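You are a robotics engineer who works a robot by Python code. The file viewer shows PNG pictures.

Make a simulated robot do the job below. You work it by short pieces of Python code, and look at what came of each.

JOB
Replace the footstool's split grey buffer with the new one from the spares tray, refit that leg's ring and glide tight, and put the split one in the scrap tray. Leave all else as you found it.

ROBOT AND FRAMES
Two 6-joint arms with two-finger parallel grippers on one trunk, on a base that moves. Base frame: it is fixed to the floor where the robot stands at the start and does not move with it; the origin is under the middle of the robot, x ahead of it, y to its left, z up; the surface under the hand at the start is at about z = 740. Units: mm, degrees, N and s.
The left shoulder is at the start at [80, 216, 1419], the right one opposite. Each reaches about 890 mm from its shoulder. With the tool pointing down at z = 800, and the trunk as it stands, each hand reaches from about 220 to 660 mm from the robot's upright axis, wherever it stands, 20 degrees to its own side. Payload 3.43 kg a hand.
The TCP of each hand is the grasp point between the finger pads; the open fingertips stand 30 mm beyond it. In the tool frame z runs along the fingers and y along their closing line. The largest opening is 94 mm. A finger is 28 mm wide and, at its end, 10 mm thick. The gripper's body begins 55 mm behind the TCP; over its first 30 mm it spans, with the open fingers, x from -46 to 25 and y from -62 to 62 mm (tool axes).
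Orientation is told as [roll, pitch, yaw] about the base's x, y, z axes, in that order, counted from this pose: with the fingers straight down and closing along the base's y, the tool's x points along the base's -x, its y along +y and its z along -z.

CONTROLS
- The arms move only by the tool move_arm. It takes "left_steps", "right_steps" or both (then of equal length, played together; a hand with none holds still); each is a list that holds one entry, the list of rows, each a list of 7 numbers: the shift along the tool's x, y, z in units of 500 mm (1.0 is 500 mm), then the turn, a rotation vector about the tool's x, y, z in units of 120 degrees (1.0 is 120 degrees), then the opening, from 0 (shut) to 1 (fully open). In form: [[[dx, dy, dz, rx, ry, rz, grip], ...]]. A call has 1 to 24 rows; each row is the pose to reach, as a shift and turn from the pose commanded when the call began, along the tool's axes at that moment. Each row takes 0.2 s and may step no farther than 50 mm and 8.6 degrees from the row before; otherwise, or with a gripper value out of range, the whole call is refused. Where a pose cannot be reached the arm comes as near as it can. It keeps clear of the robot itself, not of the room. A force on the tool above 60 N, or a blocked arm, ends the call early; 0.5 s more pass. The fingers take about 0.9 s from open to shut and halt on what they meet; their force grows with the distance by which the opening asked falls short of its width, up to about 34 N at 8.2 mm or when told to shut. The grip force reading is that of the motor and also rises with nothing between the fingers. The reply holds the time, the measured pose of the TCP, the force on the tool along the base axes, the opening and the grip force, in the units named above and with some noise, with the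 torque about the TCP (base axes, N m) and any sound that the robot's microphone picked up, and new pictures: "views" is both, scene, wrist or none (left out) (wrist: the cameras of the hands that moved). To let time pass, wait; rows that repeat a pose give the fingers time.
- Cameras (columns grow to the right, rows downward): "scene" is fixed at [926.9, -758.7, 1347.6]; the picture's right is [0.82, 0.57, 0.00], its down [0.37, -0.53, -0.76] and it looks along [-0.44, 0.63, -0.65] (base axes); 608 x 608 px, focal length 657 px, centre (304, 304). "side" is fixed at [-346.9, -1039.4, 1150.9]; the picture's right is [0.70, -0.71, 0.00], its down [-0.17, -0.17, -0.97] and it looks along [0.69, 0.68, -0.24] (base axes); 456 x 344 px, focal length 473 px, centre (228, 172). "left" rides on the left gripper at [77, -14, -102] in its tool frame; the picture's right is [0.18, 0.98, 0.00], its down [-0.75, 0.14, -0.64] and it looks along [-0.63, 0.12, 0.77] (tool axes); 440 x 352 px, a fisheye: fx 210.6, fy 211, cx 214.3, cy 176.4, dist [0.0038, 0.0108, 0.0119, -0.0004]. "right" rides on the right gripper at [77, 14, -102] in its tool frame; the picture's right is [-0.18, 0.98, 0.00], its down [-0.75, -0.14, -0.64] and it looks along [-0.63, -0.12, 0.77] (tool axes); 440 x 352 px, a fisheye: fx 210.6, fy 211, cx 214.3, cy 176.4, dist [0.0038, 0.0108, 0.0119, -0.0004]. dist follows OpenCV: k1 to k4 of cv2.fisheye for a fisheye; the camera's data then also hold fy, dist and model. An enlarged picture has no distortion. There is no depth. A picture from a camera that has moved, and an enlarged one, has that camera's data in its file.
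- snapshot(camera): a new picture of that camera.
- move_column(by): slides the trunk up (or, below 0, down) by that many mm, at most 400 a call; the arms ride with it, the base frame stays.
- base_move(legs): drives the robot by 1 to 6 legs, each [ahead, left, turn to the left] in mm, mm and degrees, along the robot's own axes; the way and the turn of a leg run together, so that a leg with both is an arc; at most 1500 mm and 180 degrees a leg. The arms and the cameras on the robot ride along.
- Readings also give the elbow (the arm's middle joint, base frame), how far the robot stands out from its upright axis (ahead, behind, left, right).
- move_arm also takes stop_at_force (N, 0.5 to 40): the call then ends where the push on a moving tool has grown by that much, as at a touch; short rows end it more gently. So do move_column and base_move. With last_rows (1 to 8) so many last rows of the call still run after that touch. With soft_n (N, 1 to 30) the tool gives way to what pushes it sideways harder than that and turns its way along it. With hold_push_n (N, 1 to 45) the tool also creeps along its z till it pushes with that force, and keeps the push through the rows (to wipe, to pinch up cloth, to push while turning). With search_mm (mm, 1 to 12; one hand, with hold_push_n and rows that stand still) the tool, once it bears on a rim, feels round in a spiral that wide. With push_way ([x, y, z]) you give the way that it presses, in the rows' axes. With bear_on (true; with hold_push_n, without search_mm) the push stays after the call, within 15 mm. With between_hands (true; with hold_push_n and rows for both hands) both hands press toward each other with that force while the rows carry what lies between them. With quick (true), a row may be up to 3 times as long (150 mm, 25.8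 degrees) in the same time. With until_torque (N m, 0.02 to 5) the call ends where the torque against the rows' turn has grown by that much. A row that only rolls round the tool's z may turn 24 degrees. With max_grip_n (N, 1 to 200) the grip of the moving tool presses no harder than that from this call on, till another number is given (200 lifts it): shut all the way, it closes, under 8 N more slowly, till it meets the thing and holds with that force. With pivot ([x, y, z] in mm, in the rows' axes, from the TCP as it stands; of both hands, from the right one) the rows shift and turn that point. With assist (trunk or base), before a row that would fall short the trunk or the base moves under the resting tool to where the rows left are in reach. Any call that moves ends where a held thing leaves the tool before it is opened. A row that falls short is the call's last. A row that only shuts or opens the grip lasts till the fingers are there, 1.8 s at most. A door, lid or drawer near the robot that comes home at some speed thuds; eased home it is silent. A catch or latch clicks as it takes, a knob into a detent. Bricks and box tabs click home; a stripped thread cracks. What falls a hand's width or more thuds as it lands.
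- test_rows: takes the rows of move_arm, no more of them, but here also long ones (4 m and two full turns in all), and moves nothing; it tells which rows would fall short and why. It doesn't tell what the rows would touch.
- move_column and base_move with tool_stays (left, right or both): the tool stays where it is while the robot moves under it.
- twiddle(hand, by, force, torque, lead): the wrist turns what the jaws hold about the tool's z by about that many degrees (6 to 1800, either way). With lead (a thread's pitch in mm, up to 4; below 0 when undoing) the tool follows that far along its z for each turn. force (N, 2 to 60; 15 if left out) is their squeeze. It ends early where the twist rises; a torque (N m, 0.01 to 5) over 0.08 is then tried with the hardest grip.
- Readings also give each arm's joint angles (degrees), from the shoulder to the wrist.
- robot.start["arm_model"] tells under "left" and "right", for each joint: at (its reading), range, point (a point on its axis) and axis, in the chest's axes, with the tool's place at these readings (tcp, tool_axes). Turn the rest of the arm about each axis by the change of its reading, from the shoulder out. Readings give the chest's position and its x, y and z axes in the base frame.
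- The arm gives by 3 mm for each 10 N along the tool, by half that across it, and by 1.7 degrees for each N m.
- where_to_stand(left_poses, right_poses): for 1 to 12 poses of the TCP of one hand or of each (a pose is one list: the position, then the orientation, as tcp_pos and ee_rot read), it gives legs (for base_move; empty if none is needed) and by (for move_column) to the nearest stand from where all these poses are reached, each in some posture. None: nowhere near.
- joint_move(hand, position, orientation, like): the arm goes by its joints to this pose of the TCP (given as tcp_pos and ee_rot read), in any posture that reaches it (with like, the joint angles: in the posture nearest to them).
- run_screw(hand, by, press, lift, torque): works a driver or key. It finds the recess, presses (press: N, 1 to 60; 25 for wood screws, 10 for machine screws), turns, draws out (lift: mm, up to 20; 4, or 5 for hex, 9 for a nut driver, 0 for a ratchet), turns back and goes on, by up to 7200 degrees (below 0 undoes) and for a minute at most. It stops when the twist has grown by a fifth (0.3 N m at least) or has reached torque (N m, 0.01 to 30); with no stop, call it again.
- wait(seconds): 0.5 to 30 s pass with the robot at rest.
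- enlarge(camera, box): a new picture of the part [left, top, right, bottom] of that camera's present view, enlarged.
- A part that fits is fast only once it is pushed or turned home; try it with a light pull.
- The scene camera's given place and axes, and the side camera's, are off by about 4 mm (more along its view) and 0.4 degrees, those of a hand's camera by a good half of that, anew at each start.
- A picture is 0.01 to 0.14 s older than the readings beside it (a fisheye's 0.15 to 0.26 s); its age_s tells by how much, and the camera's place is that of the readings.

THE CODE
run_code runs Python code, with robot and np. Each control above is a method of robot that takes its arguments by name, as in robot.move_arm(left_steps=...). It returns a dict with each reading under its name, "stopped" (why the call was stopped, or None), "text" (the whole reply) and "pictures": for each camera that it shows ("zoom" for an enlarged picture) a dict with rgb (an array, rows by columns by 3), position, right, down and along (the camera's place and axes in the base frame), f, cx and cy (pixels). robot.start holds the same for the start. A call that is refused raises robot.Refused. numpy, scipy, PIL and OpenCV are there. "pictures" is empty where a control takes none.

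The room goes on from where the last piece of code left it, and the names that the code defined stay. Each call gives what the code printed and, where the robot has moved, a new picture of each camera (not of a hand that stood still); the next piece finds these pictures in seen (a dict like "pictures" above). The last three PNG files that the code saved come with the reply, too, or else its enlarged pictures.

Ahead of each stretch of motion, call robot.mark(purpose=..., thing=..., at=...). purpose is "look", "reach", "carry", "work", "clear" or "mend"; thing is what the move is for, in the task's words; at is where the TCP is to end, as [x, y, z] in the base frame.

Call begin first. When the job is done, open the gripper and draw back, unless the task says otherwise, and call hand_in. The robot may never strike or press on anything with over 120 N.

Request:
begin()

```text
The code runs in /workdir/runs/start0.
clock: 0.0
left_tcp_pos: [519.9, 239.8, 965.9]
left_ee_rot: [0.0, 0.0, 0.0]
left_ft_force: [0.0, -0.3, 0.4]
left_torque: [0.04, 0.03, -0.03]
left_width: 93.7
left_gripper_force: 0.1
left_joint angles: [3.2, 15.8, 0.0, 97.5, 0.0, -113.3, -3.2]
left_elbow: [216.4, 226.3, 1081.6]
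right_tcp_pos: [472.8, -121.1, 961.2]
right_ee_rot: [0.1, 0.1, 0.0]
right_ft_force: [0.1, 0.3, 0.1]
right_torque: [0.03, 0.04, -0.02]
right_width: 93.9
right_gripper_force: 0.0
right_joint angles: [-13.5, 9.9, 0.0, 104.5, 0.0, -114.4, 13.5]
right_elbow: [177.4, -190.7, 1064.7]
trunk travel left (down, up): [-750.0, 90.0]
robot x, y, heading: [-0.2, -0.3, 0.1]
stands out: [566.0, 332.0, 305.0, 304.0]
chest position: [0.2, 0.6, 1419.2]
chest axes: [[1.0, 0.0, -0.0002], [0.0, 1.0, 0.0], [0.0002, 0.0, 1.0]]
at 0 s; pictures: scene, right, left, side
```

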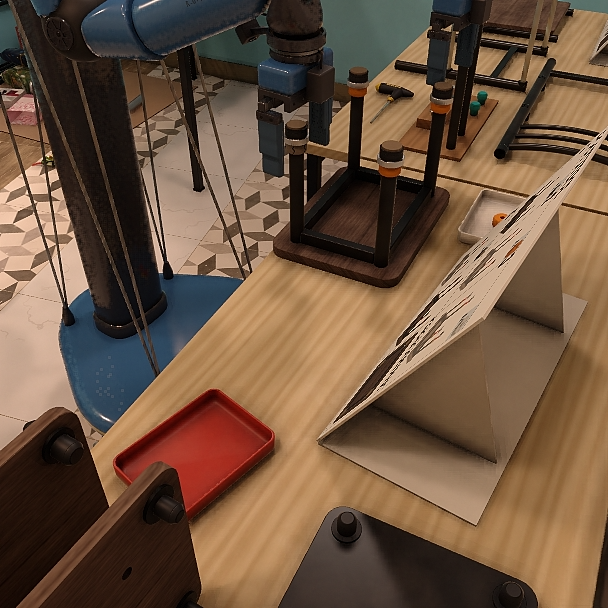

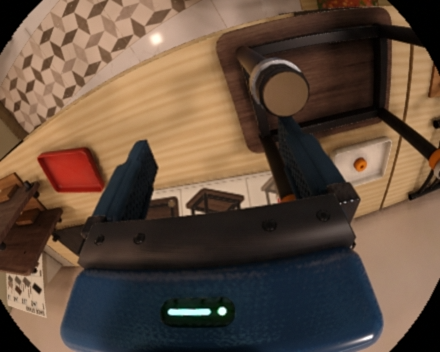

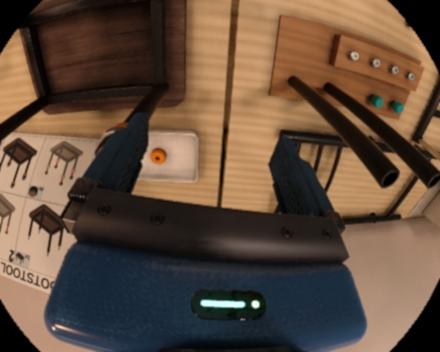

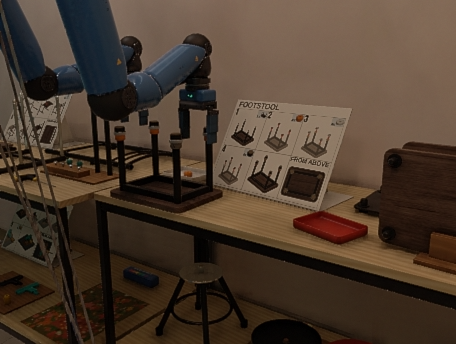

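```python
from PIL import Image
print(robot.start.keys())
a=robot.enlarge(camera="side",box=[205,90,355,215])
print(a['text'])
print({k:(v if k!='rgb' else v.shape) for k,v in a['pictures']['zoom'].items()})
b=robot.enlarge(camera="scene",box=[265,50,465,250])
c=robot.enlarge(camera="side",box=[100,105,230,220])
```

```text
dict_keys(['stopped', 'text', 'clock', 'left_tcp_pos', 'left_ee_rot', 'left_ft_force', 'left_torque', 'left_width', 'left_gripper_force', 'left_joint angles', 'left_elbow', 'right_tcp_pos', 'right_ee_rot', 'right_ft_force', 'right_torque', 'right_width', 'right_gripper_force', 'right_joint angles', 'right_elbow', 'trunk travel left (down, up)', 'robot x, y, heading', 'stands out', 'chest position', 'chest axes', 'pictures', 'arm_model'])
2.75 times; it has an f, cx and cy of its own
{'position': array([ -346.9, -1039.4,  1150.9]), 'right': array([ 0.7014, -0.7128,  0.    ]), 'down': array([-0.1712, -0.1684, -0.9707]), 'along': array([ 0.6919,  0.6809, -0.2401]), 'f': 1300.5, 'cx': 84.9, 'cy': 225.7, 'age_s': 0.041, 'rgb': (344, 456, 3)}
at 0 s; pictures: 002_zoom.png, 003_zoom.png, 004_zoom.png
```

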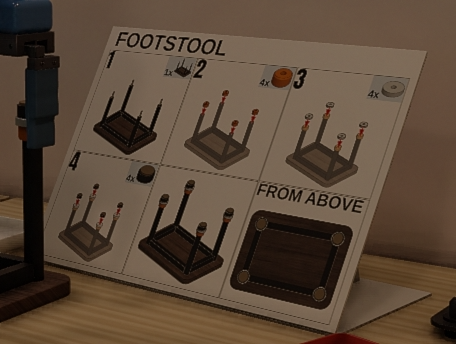

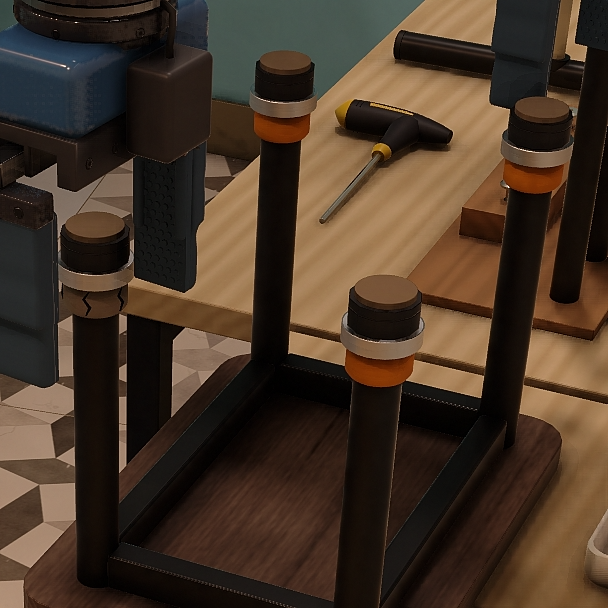

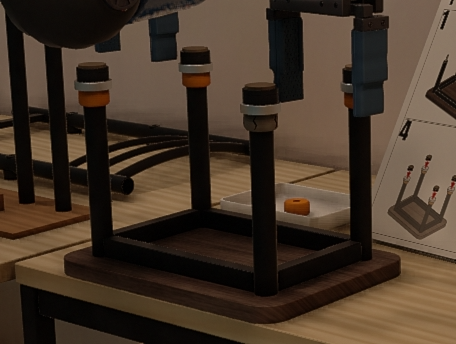

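```python
P={}
def zoom(name,cam,box):
    r=robot.enlarge(camera=cam,box=box)
    p=r['pictures']['zoom']; P[name]=p
    return p
def save(name,p,scale=1,gain=1.0):
    im=Image.fromarray(np.clip(p['rgb'].astype(float)*gain,0,255).astype(np.uint8))
    if scale!=1: im=im.resize((int(im.width*scale),int(im.height*scale)),Image.BICUBIC)
    im.save(name+'.png')
p=zoom('g1','side',[235,108,295,153]); save('g1',p,2,1.8)
p=zoom('g2','side',[280,108,350,161]); save('g2',p,2,1.8)
p=zoom('g3','side',[215,142,295,202]); save('g3',p,2,1.8)
```

```text
at 0 s; pictures: g1.png, g2.png, g3.png
```

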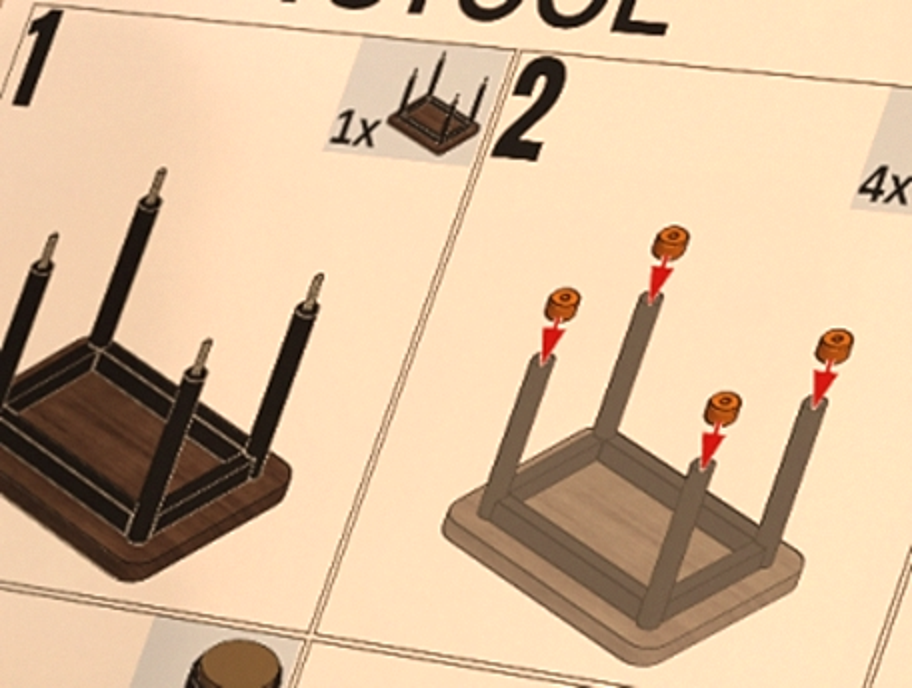

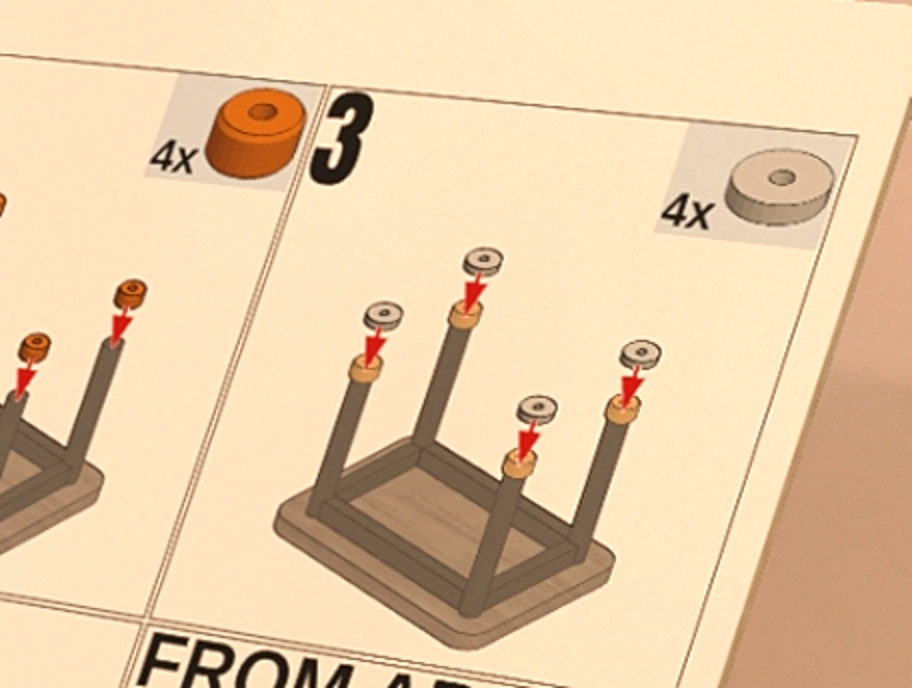

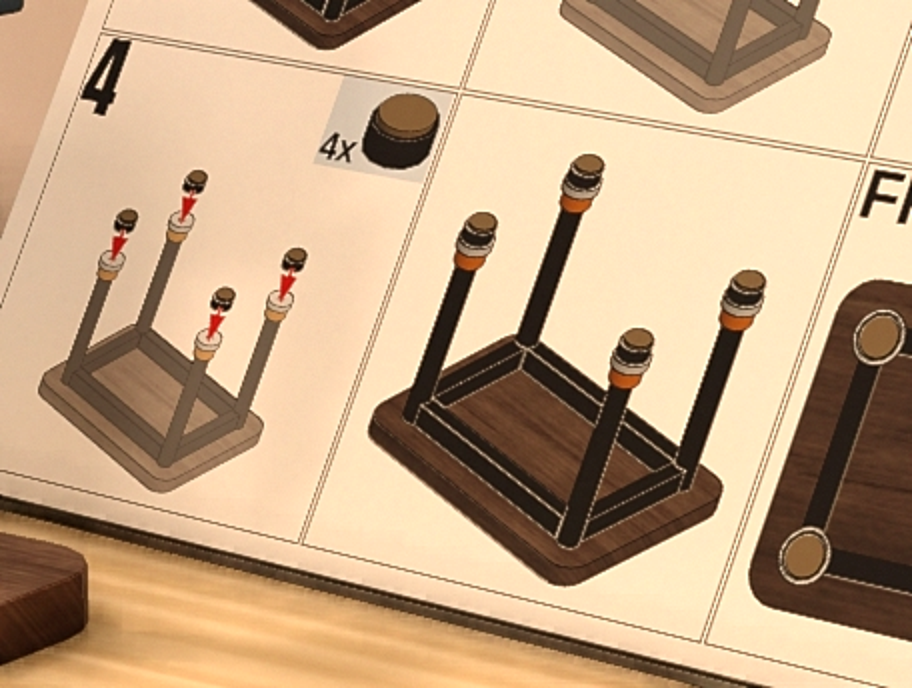

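```python
p=zoom('s1','scene',[256,100,336,180]); save('s1',p,1.5,1.5)
p=zoom('s2','side',[150,122,200,160]); save('s2',p,2,2.0)
p=zoom('s3','right',[230,40,330,130]); save('s3',p,2,1.5)
for k in ['s1','s2','s3']: print({kk:(v if kk!='rgb' else v.shape) for kk,v in P[k].items()})
for k,p in robot.start['pictures'].items(): print(k,{kk:(v if kk!='rgb' else v.shape) for kk,v in p.items()})
print(robot.start['arm_model'])
```

```text
{'position': array([ 926.9, -758.7, 1347.6]), 'right': array([0.8215, 0.5702, 0.    ]), 'down': array([ 0.3685, -0.531 , -0.763 ]), 'along': array([-0.4351,  0.6269, -0.6463]), 'f': 4991.9, 'cx': 364.8, 'cy': 1550.4, 'age_s': 0.043, 'rgb': (608, 608, 3)}
{'position': array([ -346.9, -1039.4,  1150.9]), 'right': array([ 0.7014, -0.7128,  0.    ]), 'down': array([-0.1712, -0.1684, -0.9707]), 'along': array([ 0.6919,  0.6809, -0.2401]), 'f': 4278.0, 'cx': 707.8, 'cy': 452.6, 'age_s': 0.041, 'rgb': (344, 456, 3)}
{'position': array([ 395.6, -107.8, 1061.8]), 'right': array([ 1.843e-01,  9.829e-01, -3.000e-04]), 'down': array([ 0.7542, -0.1413,  0.6413]), 'along': array([ 0.6302, -0.1185, -0.7674]), 'f': 683.3, 'cx': -52.0, 'cy': 585.7, 'age_s': 0.22, 'rgb': (440, 440, 3)}
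scene {'position': array([ 926.9, -758.7, 1347.6]), 'right': array([0.8215, 0.5702, 0.    ]), 'down': array([ 0.3685, -0.531 , -0.763 ]), 'along': array([-0.4351,  0.6269, -0.6463]), 'f': 656.8, 'cx': 304.0, 'cy': 304.0, 'age_s': 0.043, 'rgb': (608, 608, 3)}
right {'position': array([ 395.6, -107.8, 1061.8]), 'right': array([ 1.843e-01,  9.829e-01, -3.000e-04]), 'down': array([ 0.7542, -0.1413,  0.6413]), 'along': array([ 0.6302, -0.1185, -0.7674]), 'f': 210.6, 'cx': 214.3, 'cy': 176.4, 'fy': 211.0, 'dist': array([ 0.0038,  0.0108,  0.0119, -0.0004]), 'model': 'fisheye', 'age_s': 0.22, 'rgb': (352, 440, 3)}
left {'position': array([ 443.1,  224.5, 1068. ]), 'right': array([-1.862e-01,  9.825e-01, -6.000e-04]), 'down': array([0.7531, 0.1432, 0.6422]), 'along': array([ 0.6311,  0.1191, -0.7665]), 'f': 210.6, 'cx': 214.3, 'cy': 176.4, 'fy': 211.0, 'dist': array([ 0.0038,  0.0108,  0.0119, -0.0004]), 'model': 'fisheye', 'age_s': 0.214, 'rgb': (352, 440, 3)}
side {'position': array([ -346.9, -1039.4,  1150.9]), 'right': array([ 0.7014, -0.7128,  0.    ]), 'down': array([-0.1712, -0.1684, -0.9707]), 'along': array([ 0.6919,  0.6809, -0.2401]), 'f': 472.6, 'cx': 228.0, 'cy': 172.0, 'age_s': 0.041, 'rgb': (344, 456, 3)}
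{'left': {'at': [3.18, 15.8, 0.0, 97.46, 0.0, -113.27, -3.18], 'range': [[-107.0, 107.0], [-66.0, 124.0], [0.0, 0.0], [2.0, 147.0], [-164.0, 164.0], [-115.0, 115.0], [-172.0, 172.0]], 'point': [[79.7, 215.6, 102.1], [79.7, 215.6, 0.2], [109.3, 217.2, -104.4], [213.9, 223.1, -338.4], [321.7, 229.0, -332.2], [519.7, 240.0, -246.9], [519.7, 240.0, -316.9]], 'axis': [[-0.0002, 0.0, 1.0], [0.0554, -0.9985, 0.0], [0.0, 0.0, 0.0], [0.0554, -0.9985, 0.0], [-0.9172, -0.0509, -0.3952], [0.0555, -0.9985, -0.0001], [-0.0002, -0.0001, 1.0]], 'slides': [False, False, False, False, False, False, False], 'tcp': [519.8, 240.0, -451.9], 'tool_axes': [[-1.0, 0.0, -0.0002], [0.0, 1.0, 0.0001], [0.0002, 0.0001, -1.0]]}, 'right': {'at': [-13.53, 9.89, 0.0, 104.54, -0.01, -114.42, 13.5], 'range': [[-107.0, 107.0], [-66.0, 124.0], [0.0, 0.0], [2.0, 147.0], [-164.0, 164.0], [-115.0, 115.0], [-172.0, 172.0]], 'point': [[79.7, -215.7, 102.1], [79.7, -215.7, 0.2], [97.9, -211.3, -106.9], [175.7, -192.6, -350.4], [280.6, -167.3, -342.1], [471.7, -121.4, -252.7], [471.7, -121.4, -322.7]], 'axis': [[0.0002, 0.0, -1.0], [0.2339, -0.9723, 0.0], [0.0, 0.0, 0.0], [0.2339, -0.9723, 0.0], [0.8851, 0.2129, 0.4139], [0.2338, -0.9723, 0.0002], [0.0005, 0.0, -1.0]], 'slides': [False, False, False, False, False, False, False], 'tcp': [471.8, -121.4, -457.7], 'tool_axes': [[-1.0, -0.0005, -0.0005], [-0.0005, 1.0, 0.0], [0.0005, 0.0, -1.0]]}}
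at 0 s; pictures: s1.png, s2.png, s3.png
```

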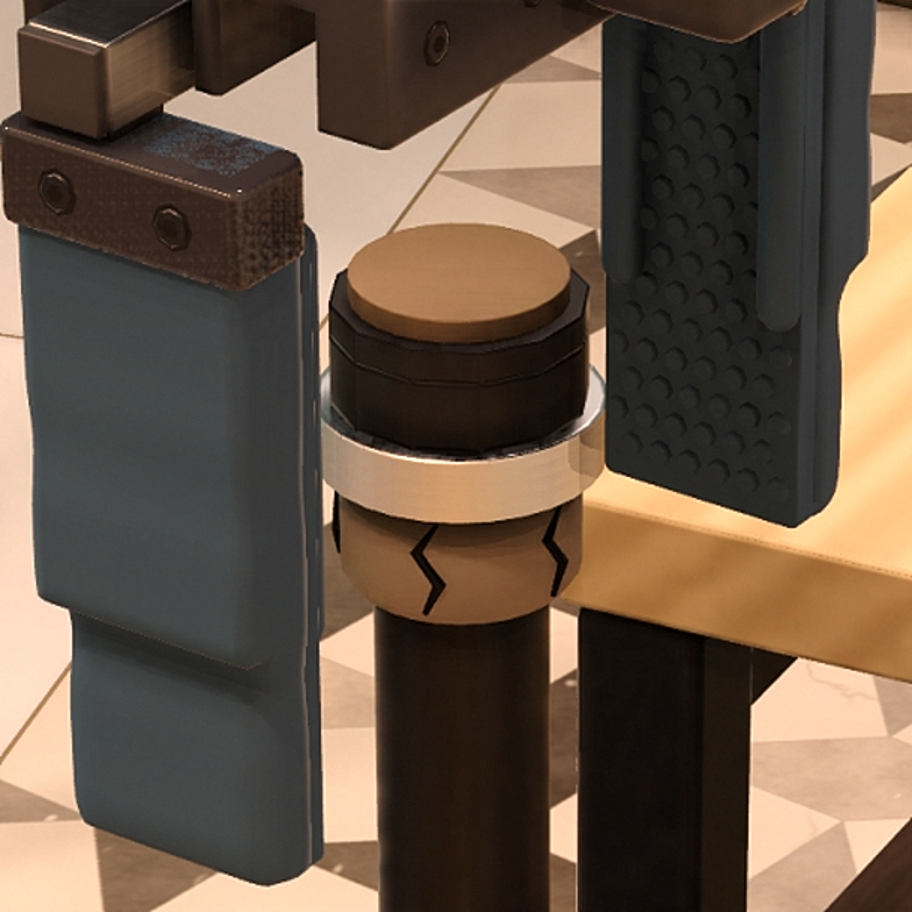

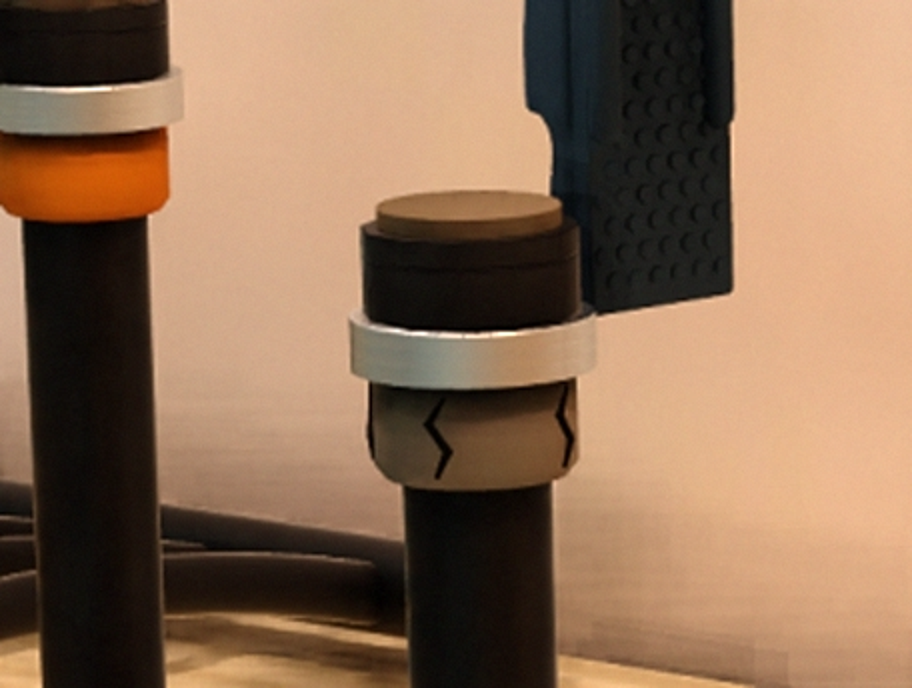

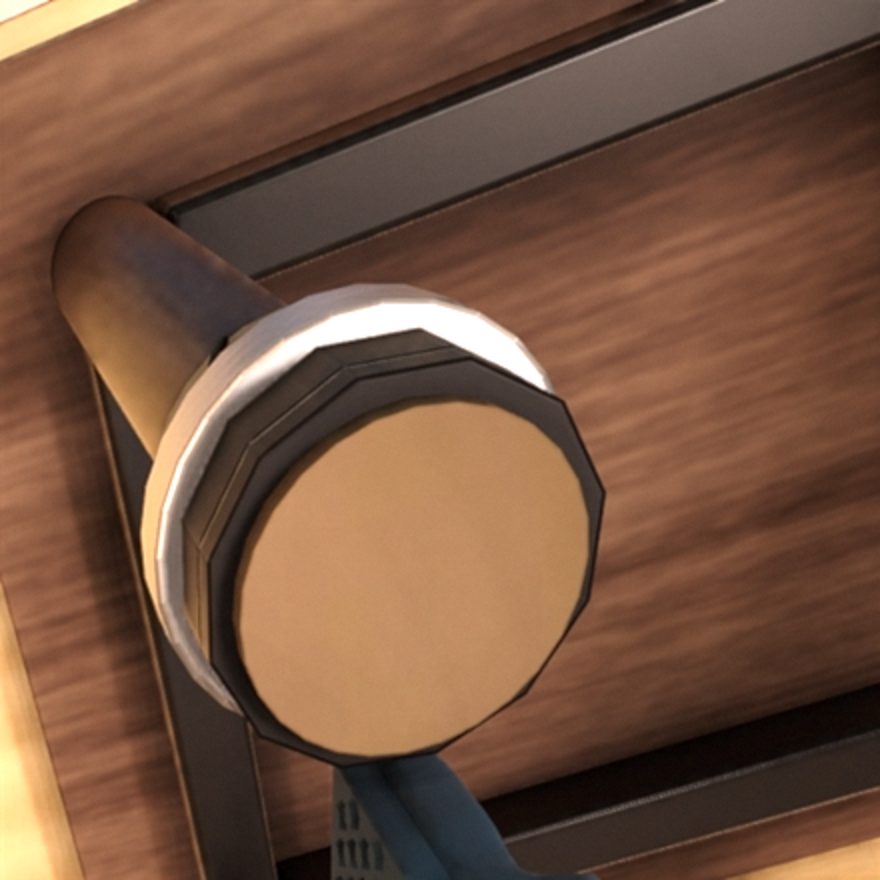

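```python
import cv2
def ray(p,u,v):
    if p.get('model')=='fisheye':
        K=np.array([[p['f'],0,p['cx']],[0,p['fy'],p['cy']],[0,0,1.]])
        xy=cv2.fisheye.undistortPoints(np.array([[[u,v]]],float),K,np.array(p['dist'],float))[0,0]
    else:
        xy=np.array([(u-p['cx'])/p['f'],(v-p['cy'])/p['f']])
    d=p['along']+xy[0]*p['right']+xy[1]*p['down']
    return np.array(p['position'],float),d/np.linalg.norm(d)
def proj(p,X):
    d=np.asarray(X,float)-p['position']
    x,y,z=d@p['right'],d@p['down'],d@p['along']
    if p.get('model')=='fisheye':
        r=np.hypot(x,y); th=np.arctan2(r,z); k=p['dist']
        td=th*(1+k[0]*th**2+k[1]*th**4+k[2]*th**6+k[3]*th**8)
        return np.stack([p['cx']+p['f']*td*x/r,p['cy']+p['fy']*td*y/r],-1)
    return np.stack([p['cx']+p['f']*x/z,p['cy']+p['f']*y/z],-1)
def tri(rays):
    A=np.zeros((3,3));b=np.zeros(3)
    for o,d in rays:
        M=np.eye(3)-np.outer(d,d);A+=M;b+=M@o
    X=np.linalg.solve(A,b)
    return X,[round(float(np.linalg.norm(np.cross(X-o,d))),2) for o,d in rays]
def onz(p,u,v,z):
    o,d=ray(p,u,v); return o+d*(z-o[2])/d[2]
np.set_printoptions(precision=2,suppress=True)
r1=ray(P['s1'],459/1.5,271/1.5); r2=ray(P['s2'],469/2,206/2); r3=ray(P['s3'],413/2,578/2)
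print(tri([r1,r2]),tri([r1,r2,r3]),tri([r1,r3]),tri([r2,r3]))
X,_=tri([r1,r2,r3])
for k,sc in (('s1',1.5),('s2',2)):
    p=P[k]; print(k,'mm/px',((X-p['position'])@p['along'])/p['f']/sc)
p=zoom('t1','scene',[450,175,540,265]); save('t1',p,1.5,1.3)
p=zoom('t2','side',[158,155,218,200]); save('t2',p,2,2.0)
p=zoom('t3','left',[120,120,210,195]); save('t3',p,2,1.2)
```

```text
(array([437.36, -72.05, 952.66]), [2.87, 2.87]) (array([436.22, -73.44, 952.45]), [3.75, 2.43, 2.02]) (array([435.71, -73.5 , 954.62]), [2.57, 2.57]) (array([435.81, -74.69, 950.41]), [0.68, 0.68])
s1 mm/px 0.1199907601318006
s2 mm/px 0.14577003479978864
at 0 s; pictures: t1.png, t2.png, t3.png
```

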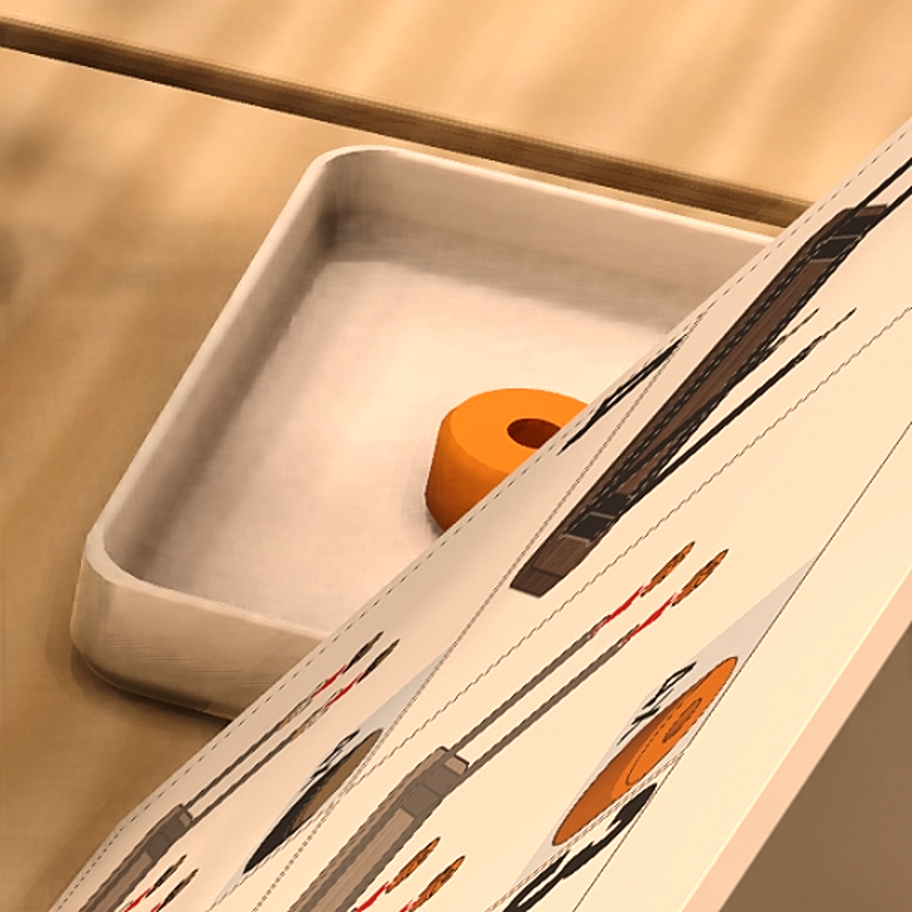

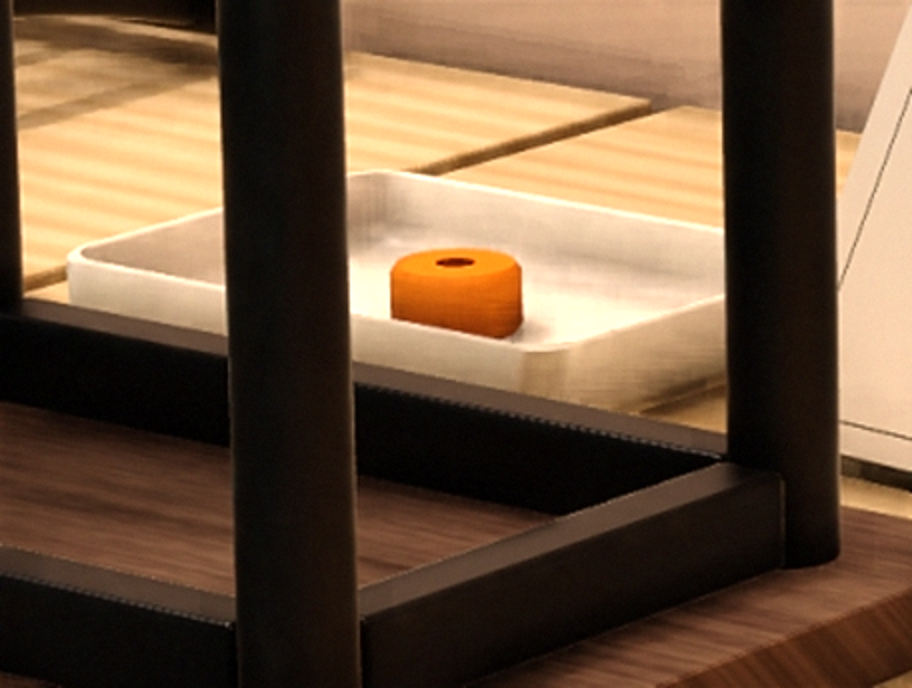

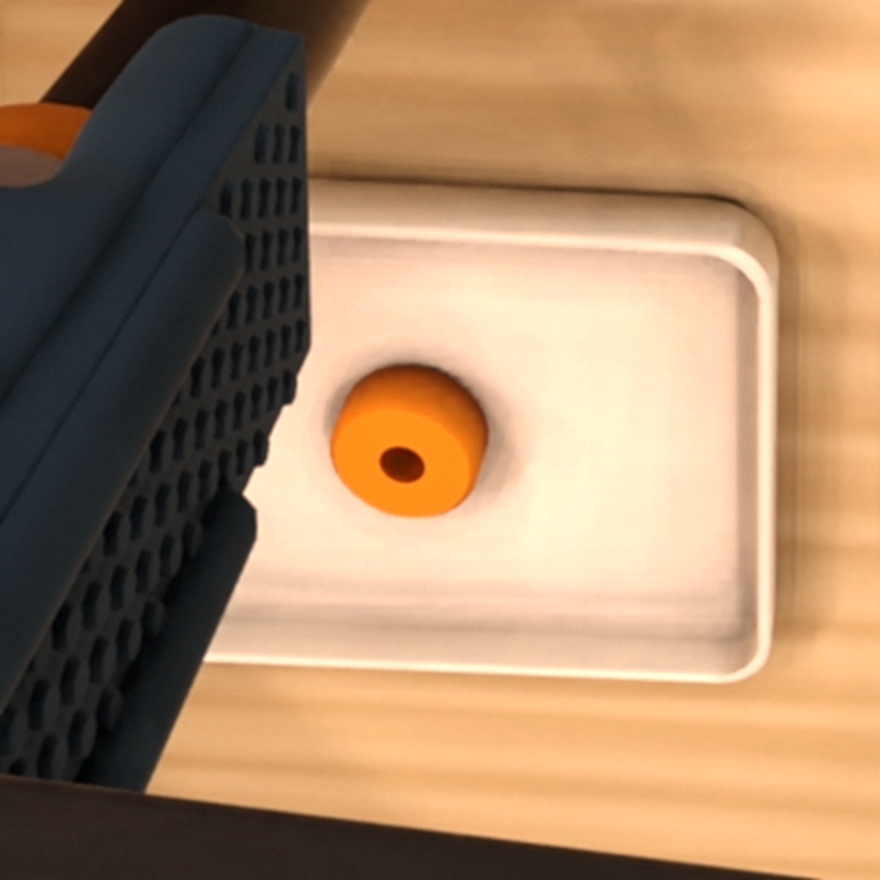

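```python
print(tri([ray(P['t1'],534/1.5,433/1.5),ray(P['t2'],455/2,262/2),ray(P['t3'],402/2,464/2)]))
print(tri([ray(P['t1'],534/1.5,433/1.5),ray(P['t2'],455/2,262/2)]))
p=zoom('red1','scene',[100,360,290,550]); save('red1',p,1.5,1.3)
p=zoom('red2','side',[285,190,385,265]); save('red2',p,2,2.0)
p=zoom('rf','right',[110,80,330,240]); save('rf',p,2,2.0)
```

```text
(array([675.97, 163.47, 763.21]), [4.33, 3.01, 3.2])
(array([677.73, 164.11, 764.03]), [3.28, 3.28])
at 0 s; pictures: red1.png, red2.png, rf.png
```

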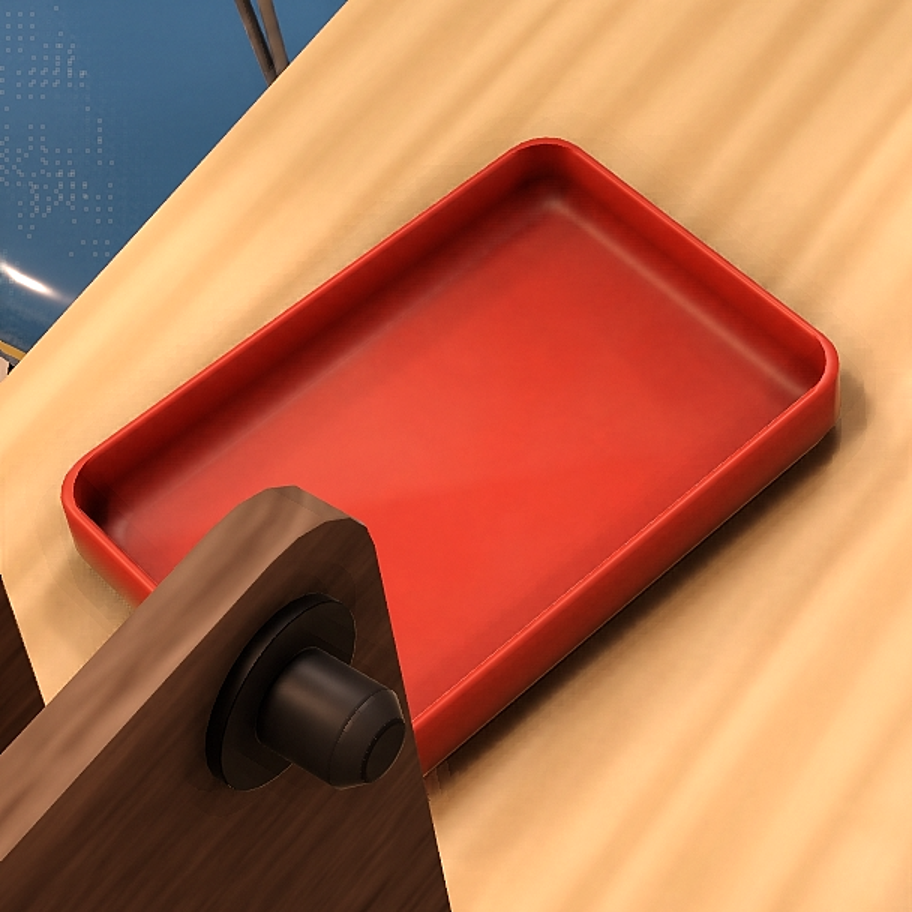

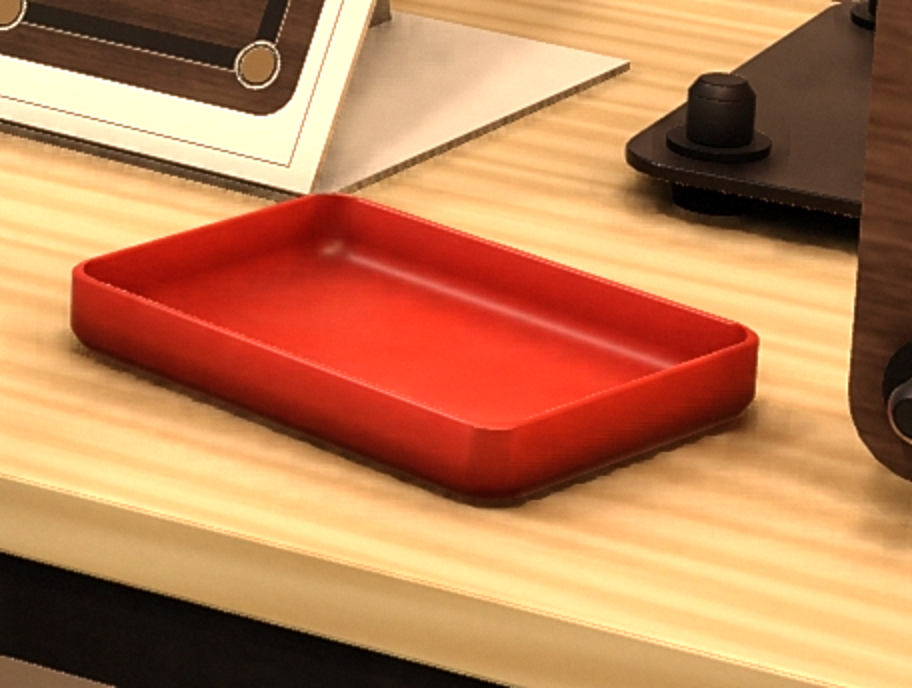

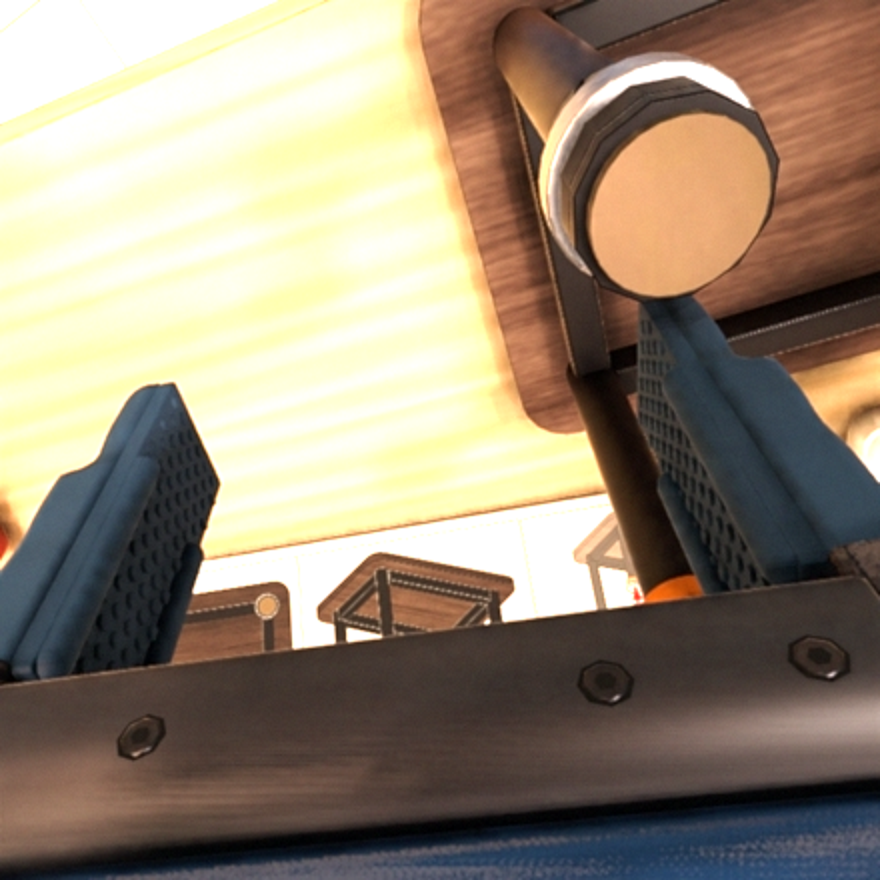

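```python
from scipy.spatial.transform import Rotation as Rot
R0=np.diag([-1.,1.,-1.])
def Rm(rpy): return Rot.from_euler('xyz',rpy,degrees=True).as_matrix()@R0
S=robot.start
def tool2base(r,h,x): return np.array(r[h+'_tcp_pos'])+np.asarray(x,float)@Rm(r[h+'_ee_rot']).T
from PIL import ImageDraw
def overlay(name,p,pts,scale=2,gain=1.5,lines=()):
    im=Image.fromarray(np.clip(p['rgb'].astype(float)*gain,0,255).astype(np.uint8))
    im=im.resize((int(im.width*scale),int(im.height*scale)),Image.BICUBIC)
    d=ImageDraw.Draw(im)
    for X in pts:
        u,v=proj(p,X)*scale
        d.line([u-5,v,u+5,v],fill=(0,255,0)); d.line([u,v-5,u,v+5],fill=(0,255,0))
    for L in lines:
        uv=proj(p,np.array(L))*scale
        d.line([tuple(x) for x in uv],fill=(0,255,255))
    im.save(name+'.png')
cor=[[sx*14,sy*47,30] for sx in (1,-1) for sy in (1,-1)]
cor2=[[sx*14,sy*57,30] for sx in (1,-1) for sy in (1,-1)]
cr=tool2base(S,'right',cor); cr2=tool2base(S,'right',cor2)
overlay('o1',P['rf'],cr,2,2.0)
overlay('o2',P['s1'],list(cr)+list(cr2),1.5,2.0)
p=zoom('s4','side',[168,105,228,150]); overlay('o3',p,list(cr)+list(cr2),2,2.5)
print(proj(P['rf'],cr)*2); print(proj(P['s1'],cr)*1.5); print(proj(p,cr)*2)
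```

```text
[[645.61 299.13]
 [183.74 378.71]
 [642.5  420.69]
 [230.38 483.43]]
[[595.36 512.21]
 [122.71 830.09]
 [789.59 574.59]
 [323.77 901.54]]
[[214.81 525.46]
 [577.65 594.59]
 [334.93 506.43]
 [698.31 573.46]]
at 0 s; pictures: o1.png, o2.png, o3.png
```

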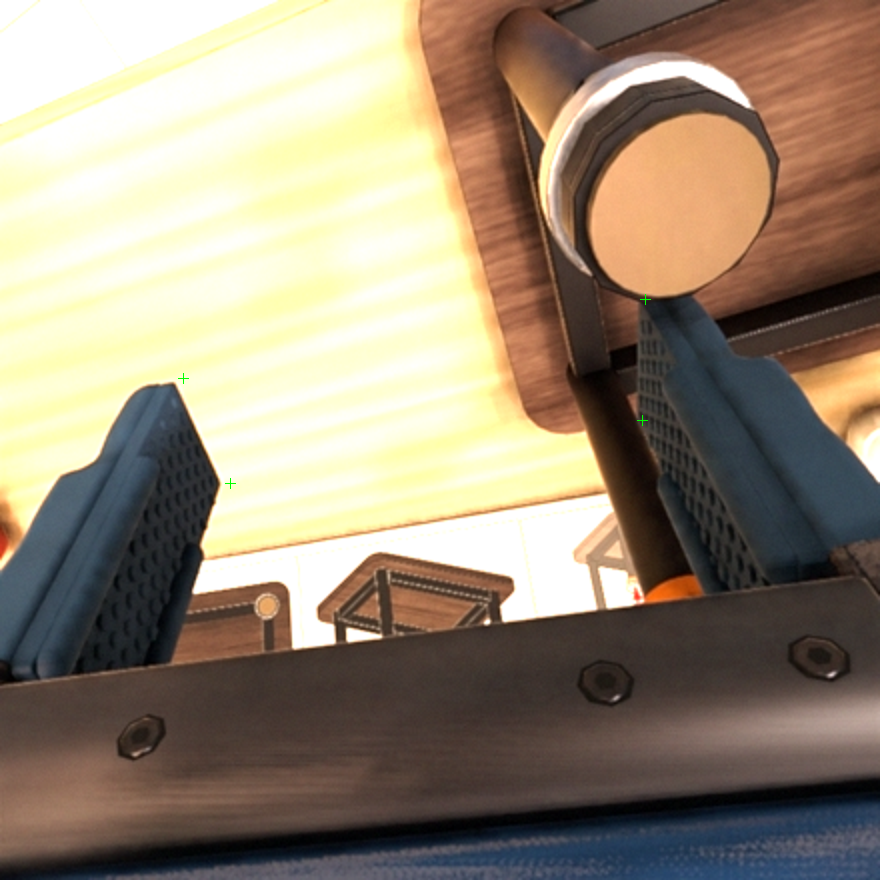

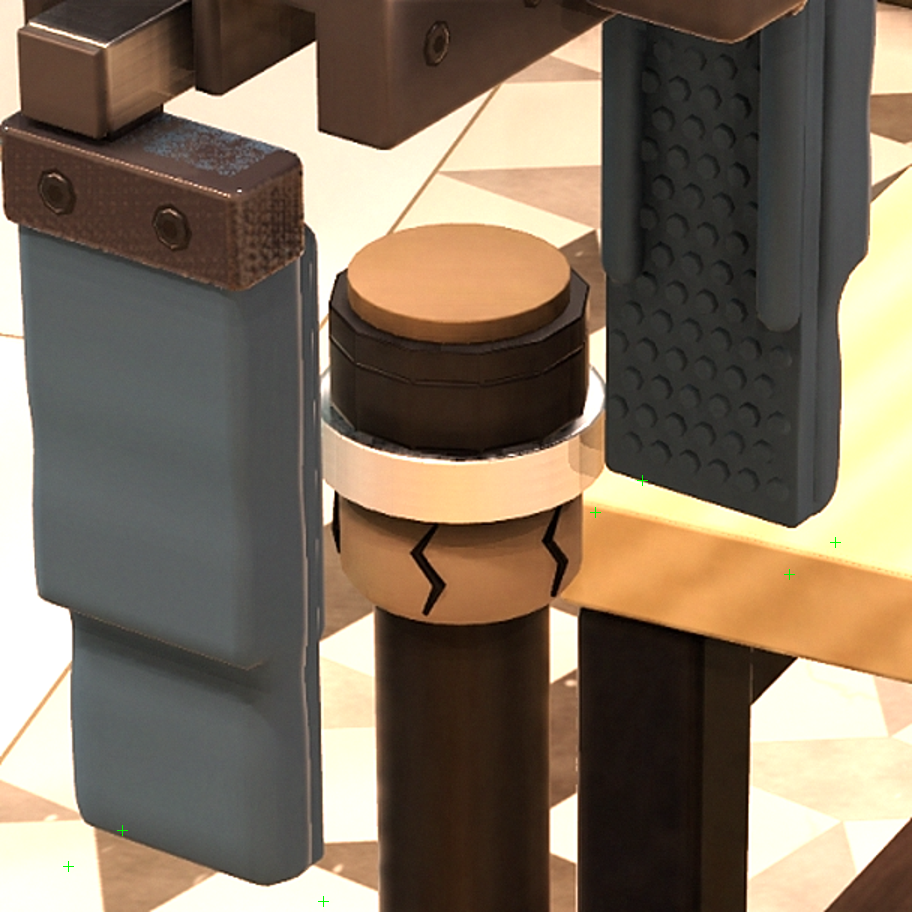

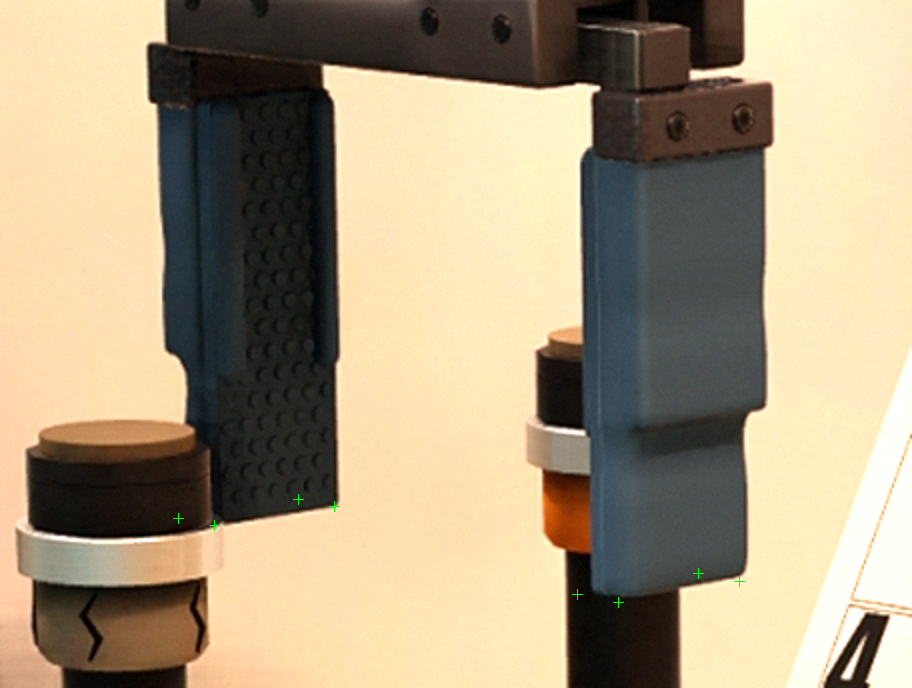

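```python
# angular corrections (observed - predicted)/f
COR={'scene':np.array([5.5,-45.])/1.5/P['s1']['f'],'side':np.array([8.,-3.])/2/p['f'],'right':np.array([-7.5,2.])/2/P['rf']['f'],'left':np.zeros(2)}
print(COR)
def fix(p,cam):
    q=dict(p); q['cx']=p['cx']+COR[cam][0]*p['f']; q['cy']=p['cy']+COR[cam][1]*p['f']; return q
r1=ray(fix(P['s1'],'scene'),459/1.5,271/1.5); r2=ray(fix(P['s2'],'side'),469/2,206/2); r3=ray(fix(P['s3'],'right'),413/2,578/2)
print('glide',tri([r1,r2]),tri([r1,r2,r3]),tri([r1,r3]),tri([r2,r3]))
a=ray(fix(P['t1'],'scene'),534/1.5,433/1.5);b=ray(fix(P['t2'],'side'),455/2,262/2);c=ray(P['t3'],402/2,464/2)
print('new',tri([a,b]),tri([a,b,c]))
f1=fix(P['red1'],'scene'); f2=fix(P['red2'],'side')
for (u1,v1),(u2,v2) in [((546,141),(80,268)),((832,358),(330,196)),((68,492),(492,426))]:
    print('red',tri([ray(f1,u1/1.5,v1/1.5),ray(f2,u2/2,v2/2)]))
p=zoom('b1','scene',[290,400,370,480]); save('b1',p,1.5,1.3)
p=zoom('b2','side',[295,195,355,240]); save('b2',p,2,2.0)
p=zoom('lf','left',[100,80,320,240]); overlay('lf',p,tool2base(S,'left',cor),2,2.0); print(proj(p,tool2base(S,'left',cor))*2)
```

```text
{'scene': array([ 0.  , -0.01]), 'side': array([ 0., -0.]), 'right': array([-0.01,  0.  ]), 'left': array([0., 0.])}
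glide (array([436.76, -72.25, 949.77]), [0.21, 0.21]) (array([436.23, -72.56, 949.62]), [0.69, 0.3, 0.79]) (array([436.05, -72.33, 949.46]), [0.71, 0.71]) (array([435.67, -73.19, 949.77]), [0.33, 0.33])
new (array([677.92, 164.64, 760.22]), [0.07, 0.07]) (array([676.66, 163.28, 760.13]), [1.66, 0.59, 2.02])
red (array([ 539.37, -389.04,  763.72]), [0.73, 0.73])
red (array([ 637.28, -402.23,  763.51]), [0.83, 0.83])
red (array([ 519.5 , -527.67,  762.79]), [0.34, 0.34])
[[697.3  374.82]
 [239.87 294.18]
 [649.86 479.28]
 [241.23 415.4 ]]
at 0 s; pictures: b1.png, b2.png, lf.png
```

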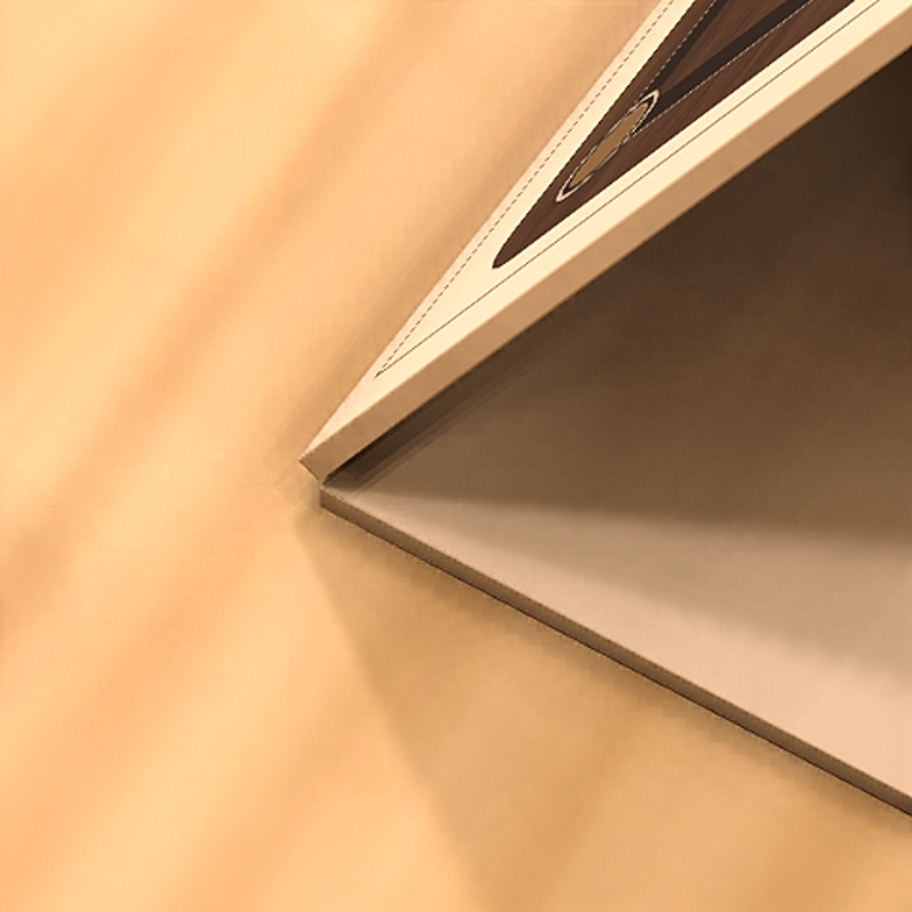

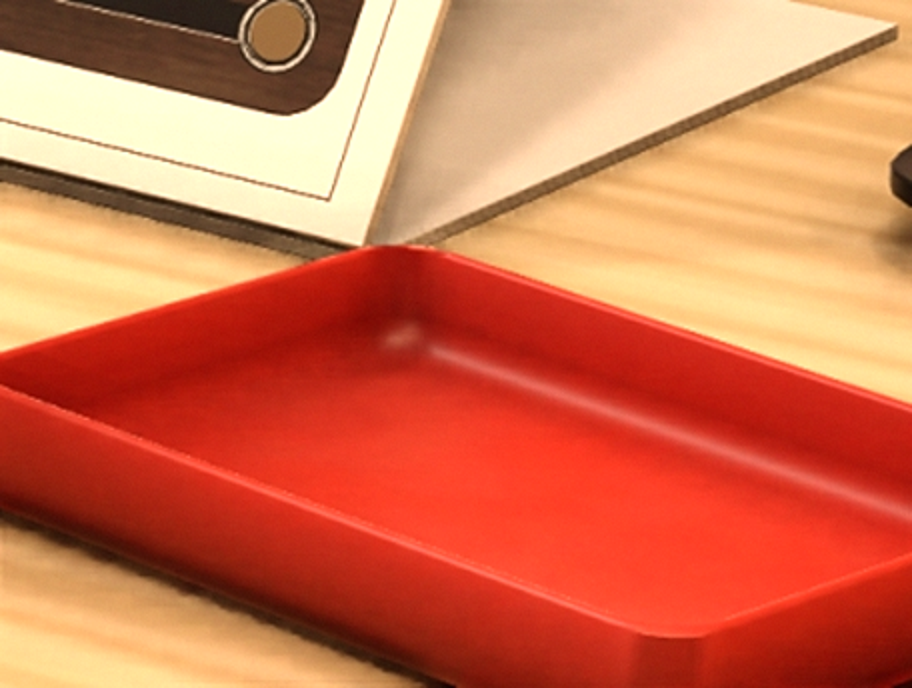

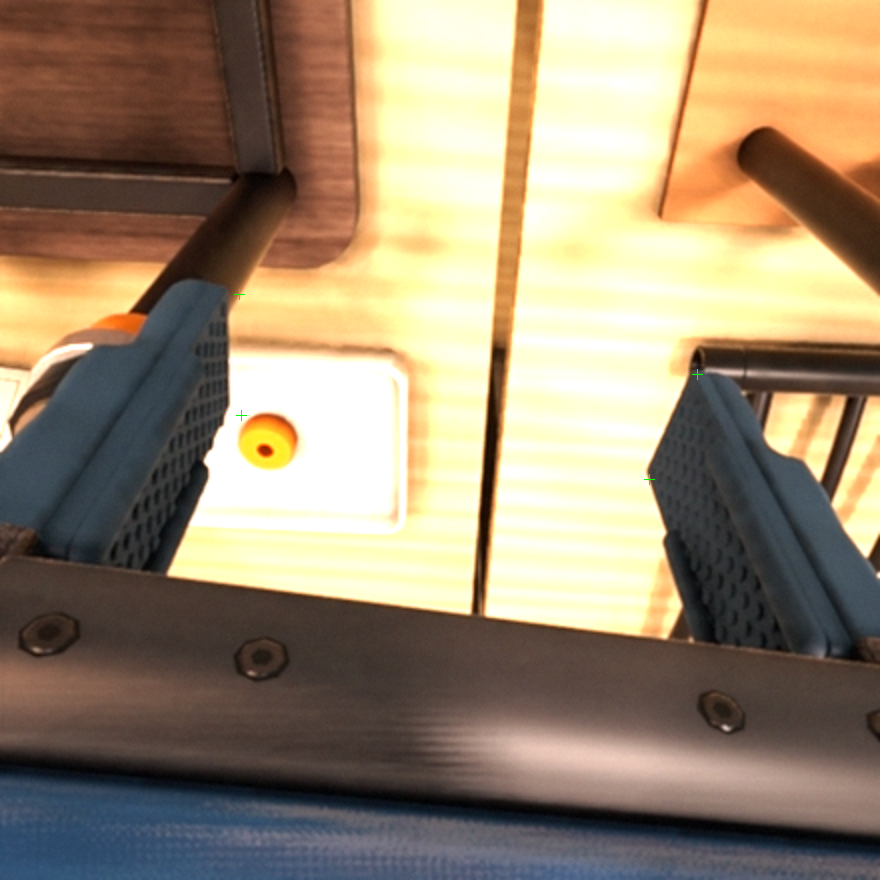

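```python
COR['left']=np.array([-6.,-5.])/2/P['lf']['f']
LEG=np.array([436.3,-72.5])
def circ(c,z,r,n=48):
    t=np.linspace(0,2*np.pi,n+1); return np.stack([c[0]+r*np.cos(t),c[1]+r*np.sin(t),z+0*t],1)
L=[circ(LEG,949.6,13.5),circ(LEG,947,15.8),circ(LEG,934,17.7),circ(LEG,926,17.7),circ(LEG,910,13.5)]
overlay('o1',fix(P['s2'],'side'),[],2,2.0,L)
overlay('o2',fix(P['s1'],'scene'),[],1.5,1.5,L)
sc=fix(S['pictures']['scene'],'scene'); sd=fix(S['pictures']['side'],'side')
print('edge',onz(sc,262,264,741),onz(sc,92,451,741))
print('seat',[onz(sc,u,v,757) for u,v in [(273,240),(394,284),(451,192)]])
print('legs',[onz(sc,u,v,949.6) for u,v in [(296,124),(391,145),(358,70),(443,86)]])
print('board',onz(sc,317,440,746),tri([ray(sc,482,319),ray(sd,352,109)]),tri([ray(sc,606,131),ray(sd,238,100)]))
print(robot.where_to_stand(right_poses=[[436,-72.5,1000,0,0,0],[480,-275,770,0,0,0]]))
print(robot.where_to_stand(left_poses=[[677.5,164,775,0,0,0]],right_poses=[[578,-460,775,0,0,-10]]))
```

```text
edge [ 416.6 -137.3  741. ] [ 472.   -522.16  741.  ]
seat [array([406.33, -94.77, 757.  ]), array([614.37, -83.47, 757.  ]), array([572.54, 195.58, 757.  ])]
legs [array([436.37, -72.33, 949.6 ]), array([573.55, -52.33, 949.6 ]), array([404.81, 143.61, 949.6 ]), array([544.61, 162.35, 949.6 ])]
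board [ 673.34 -368.51  746.  ] (array([ 823.06, -366.12, 1005.7 ]), [0.58, 0.58]) (array([ 805.77,   47.31, 1000.03]), [5.74, 5.74])
{'stopped': None, 'text': 'legs: [[75.0, -375.0, 0.0], [0.0, 0.0, 30.0]]\nby: 0.0', 'legs': [[75.0, -375.0, 0.0], [0.0, 0.0, 30.0]], 'by': 0.0, 'pictures': {}}
{'stopped': None, 'text': 'legs: [[75.0, -150.0, 0.0], [0.0, 0.0, -15.0]]\nby: -200.0', 'legs': [[75.0, -150.0, 0.0], [0.0, 0.0, -15.0]], 'by': -200.0, 'pictures': {}}
at 0 s; pictures: scene, side, o1.png, o2.png
```

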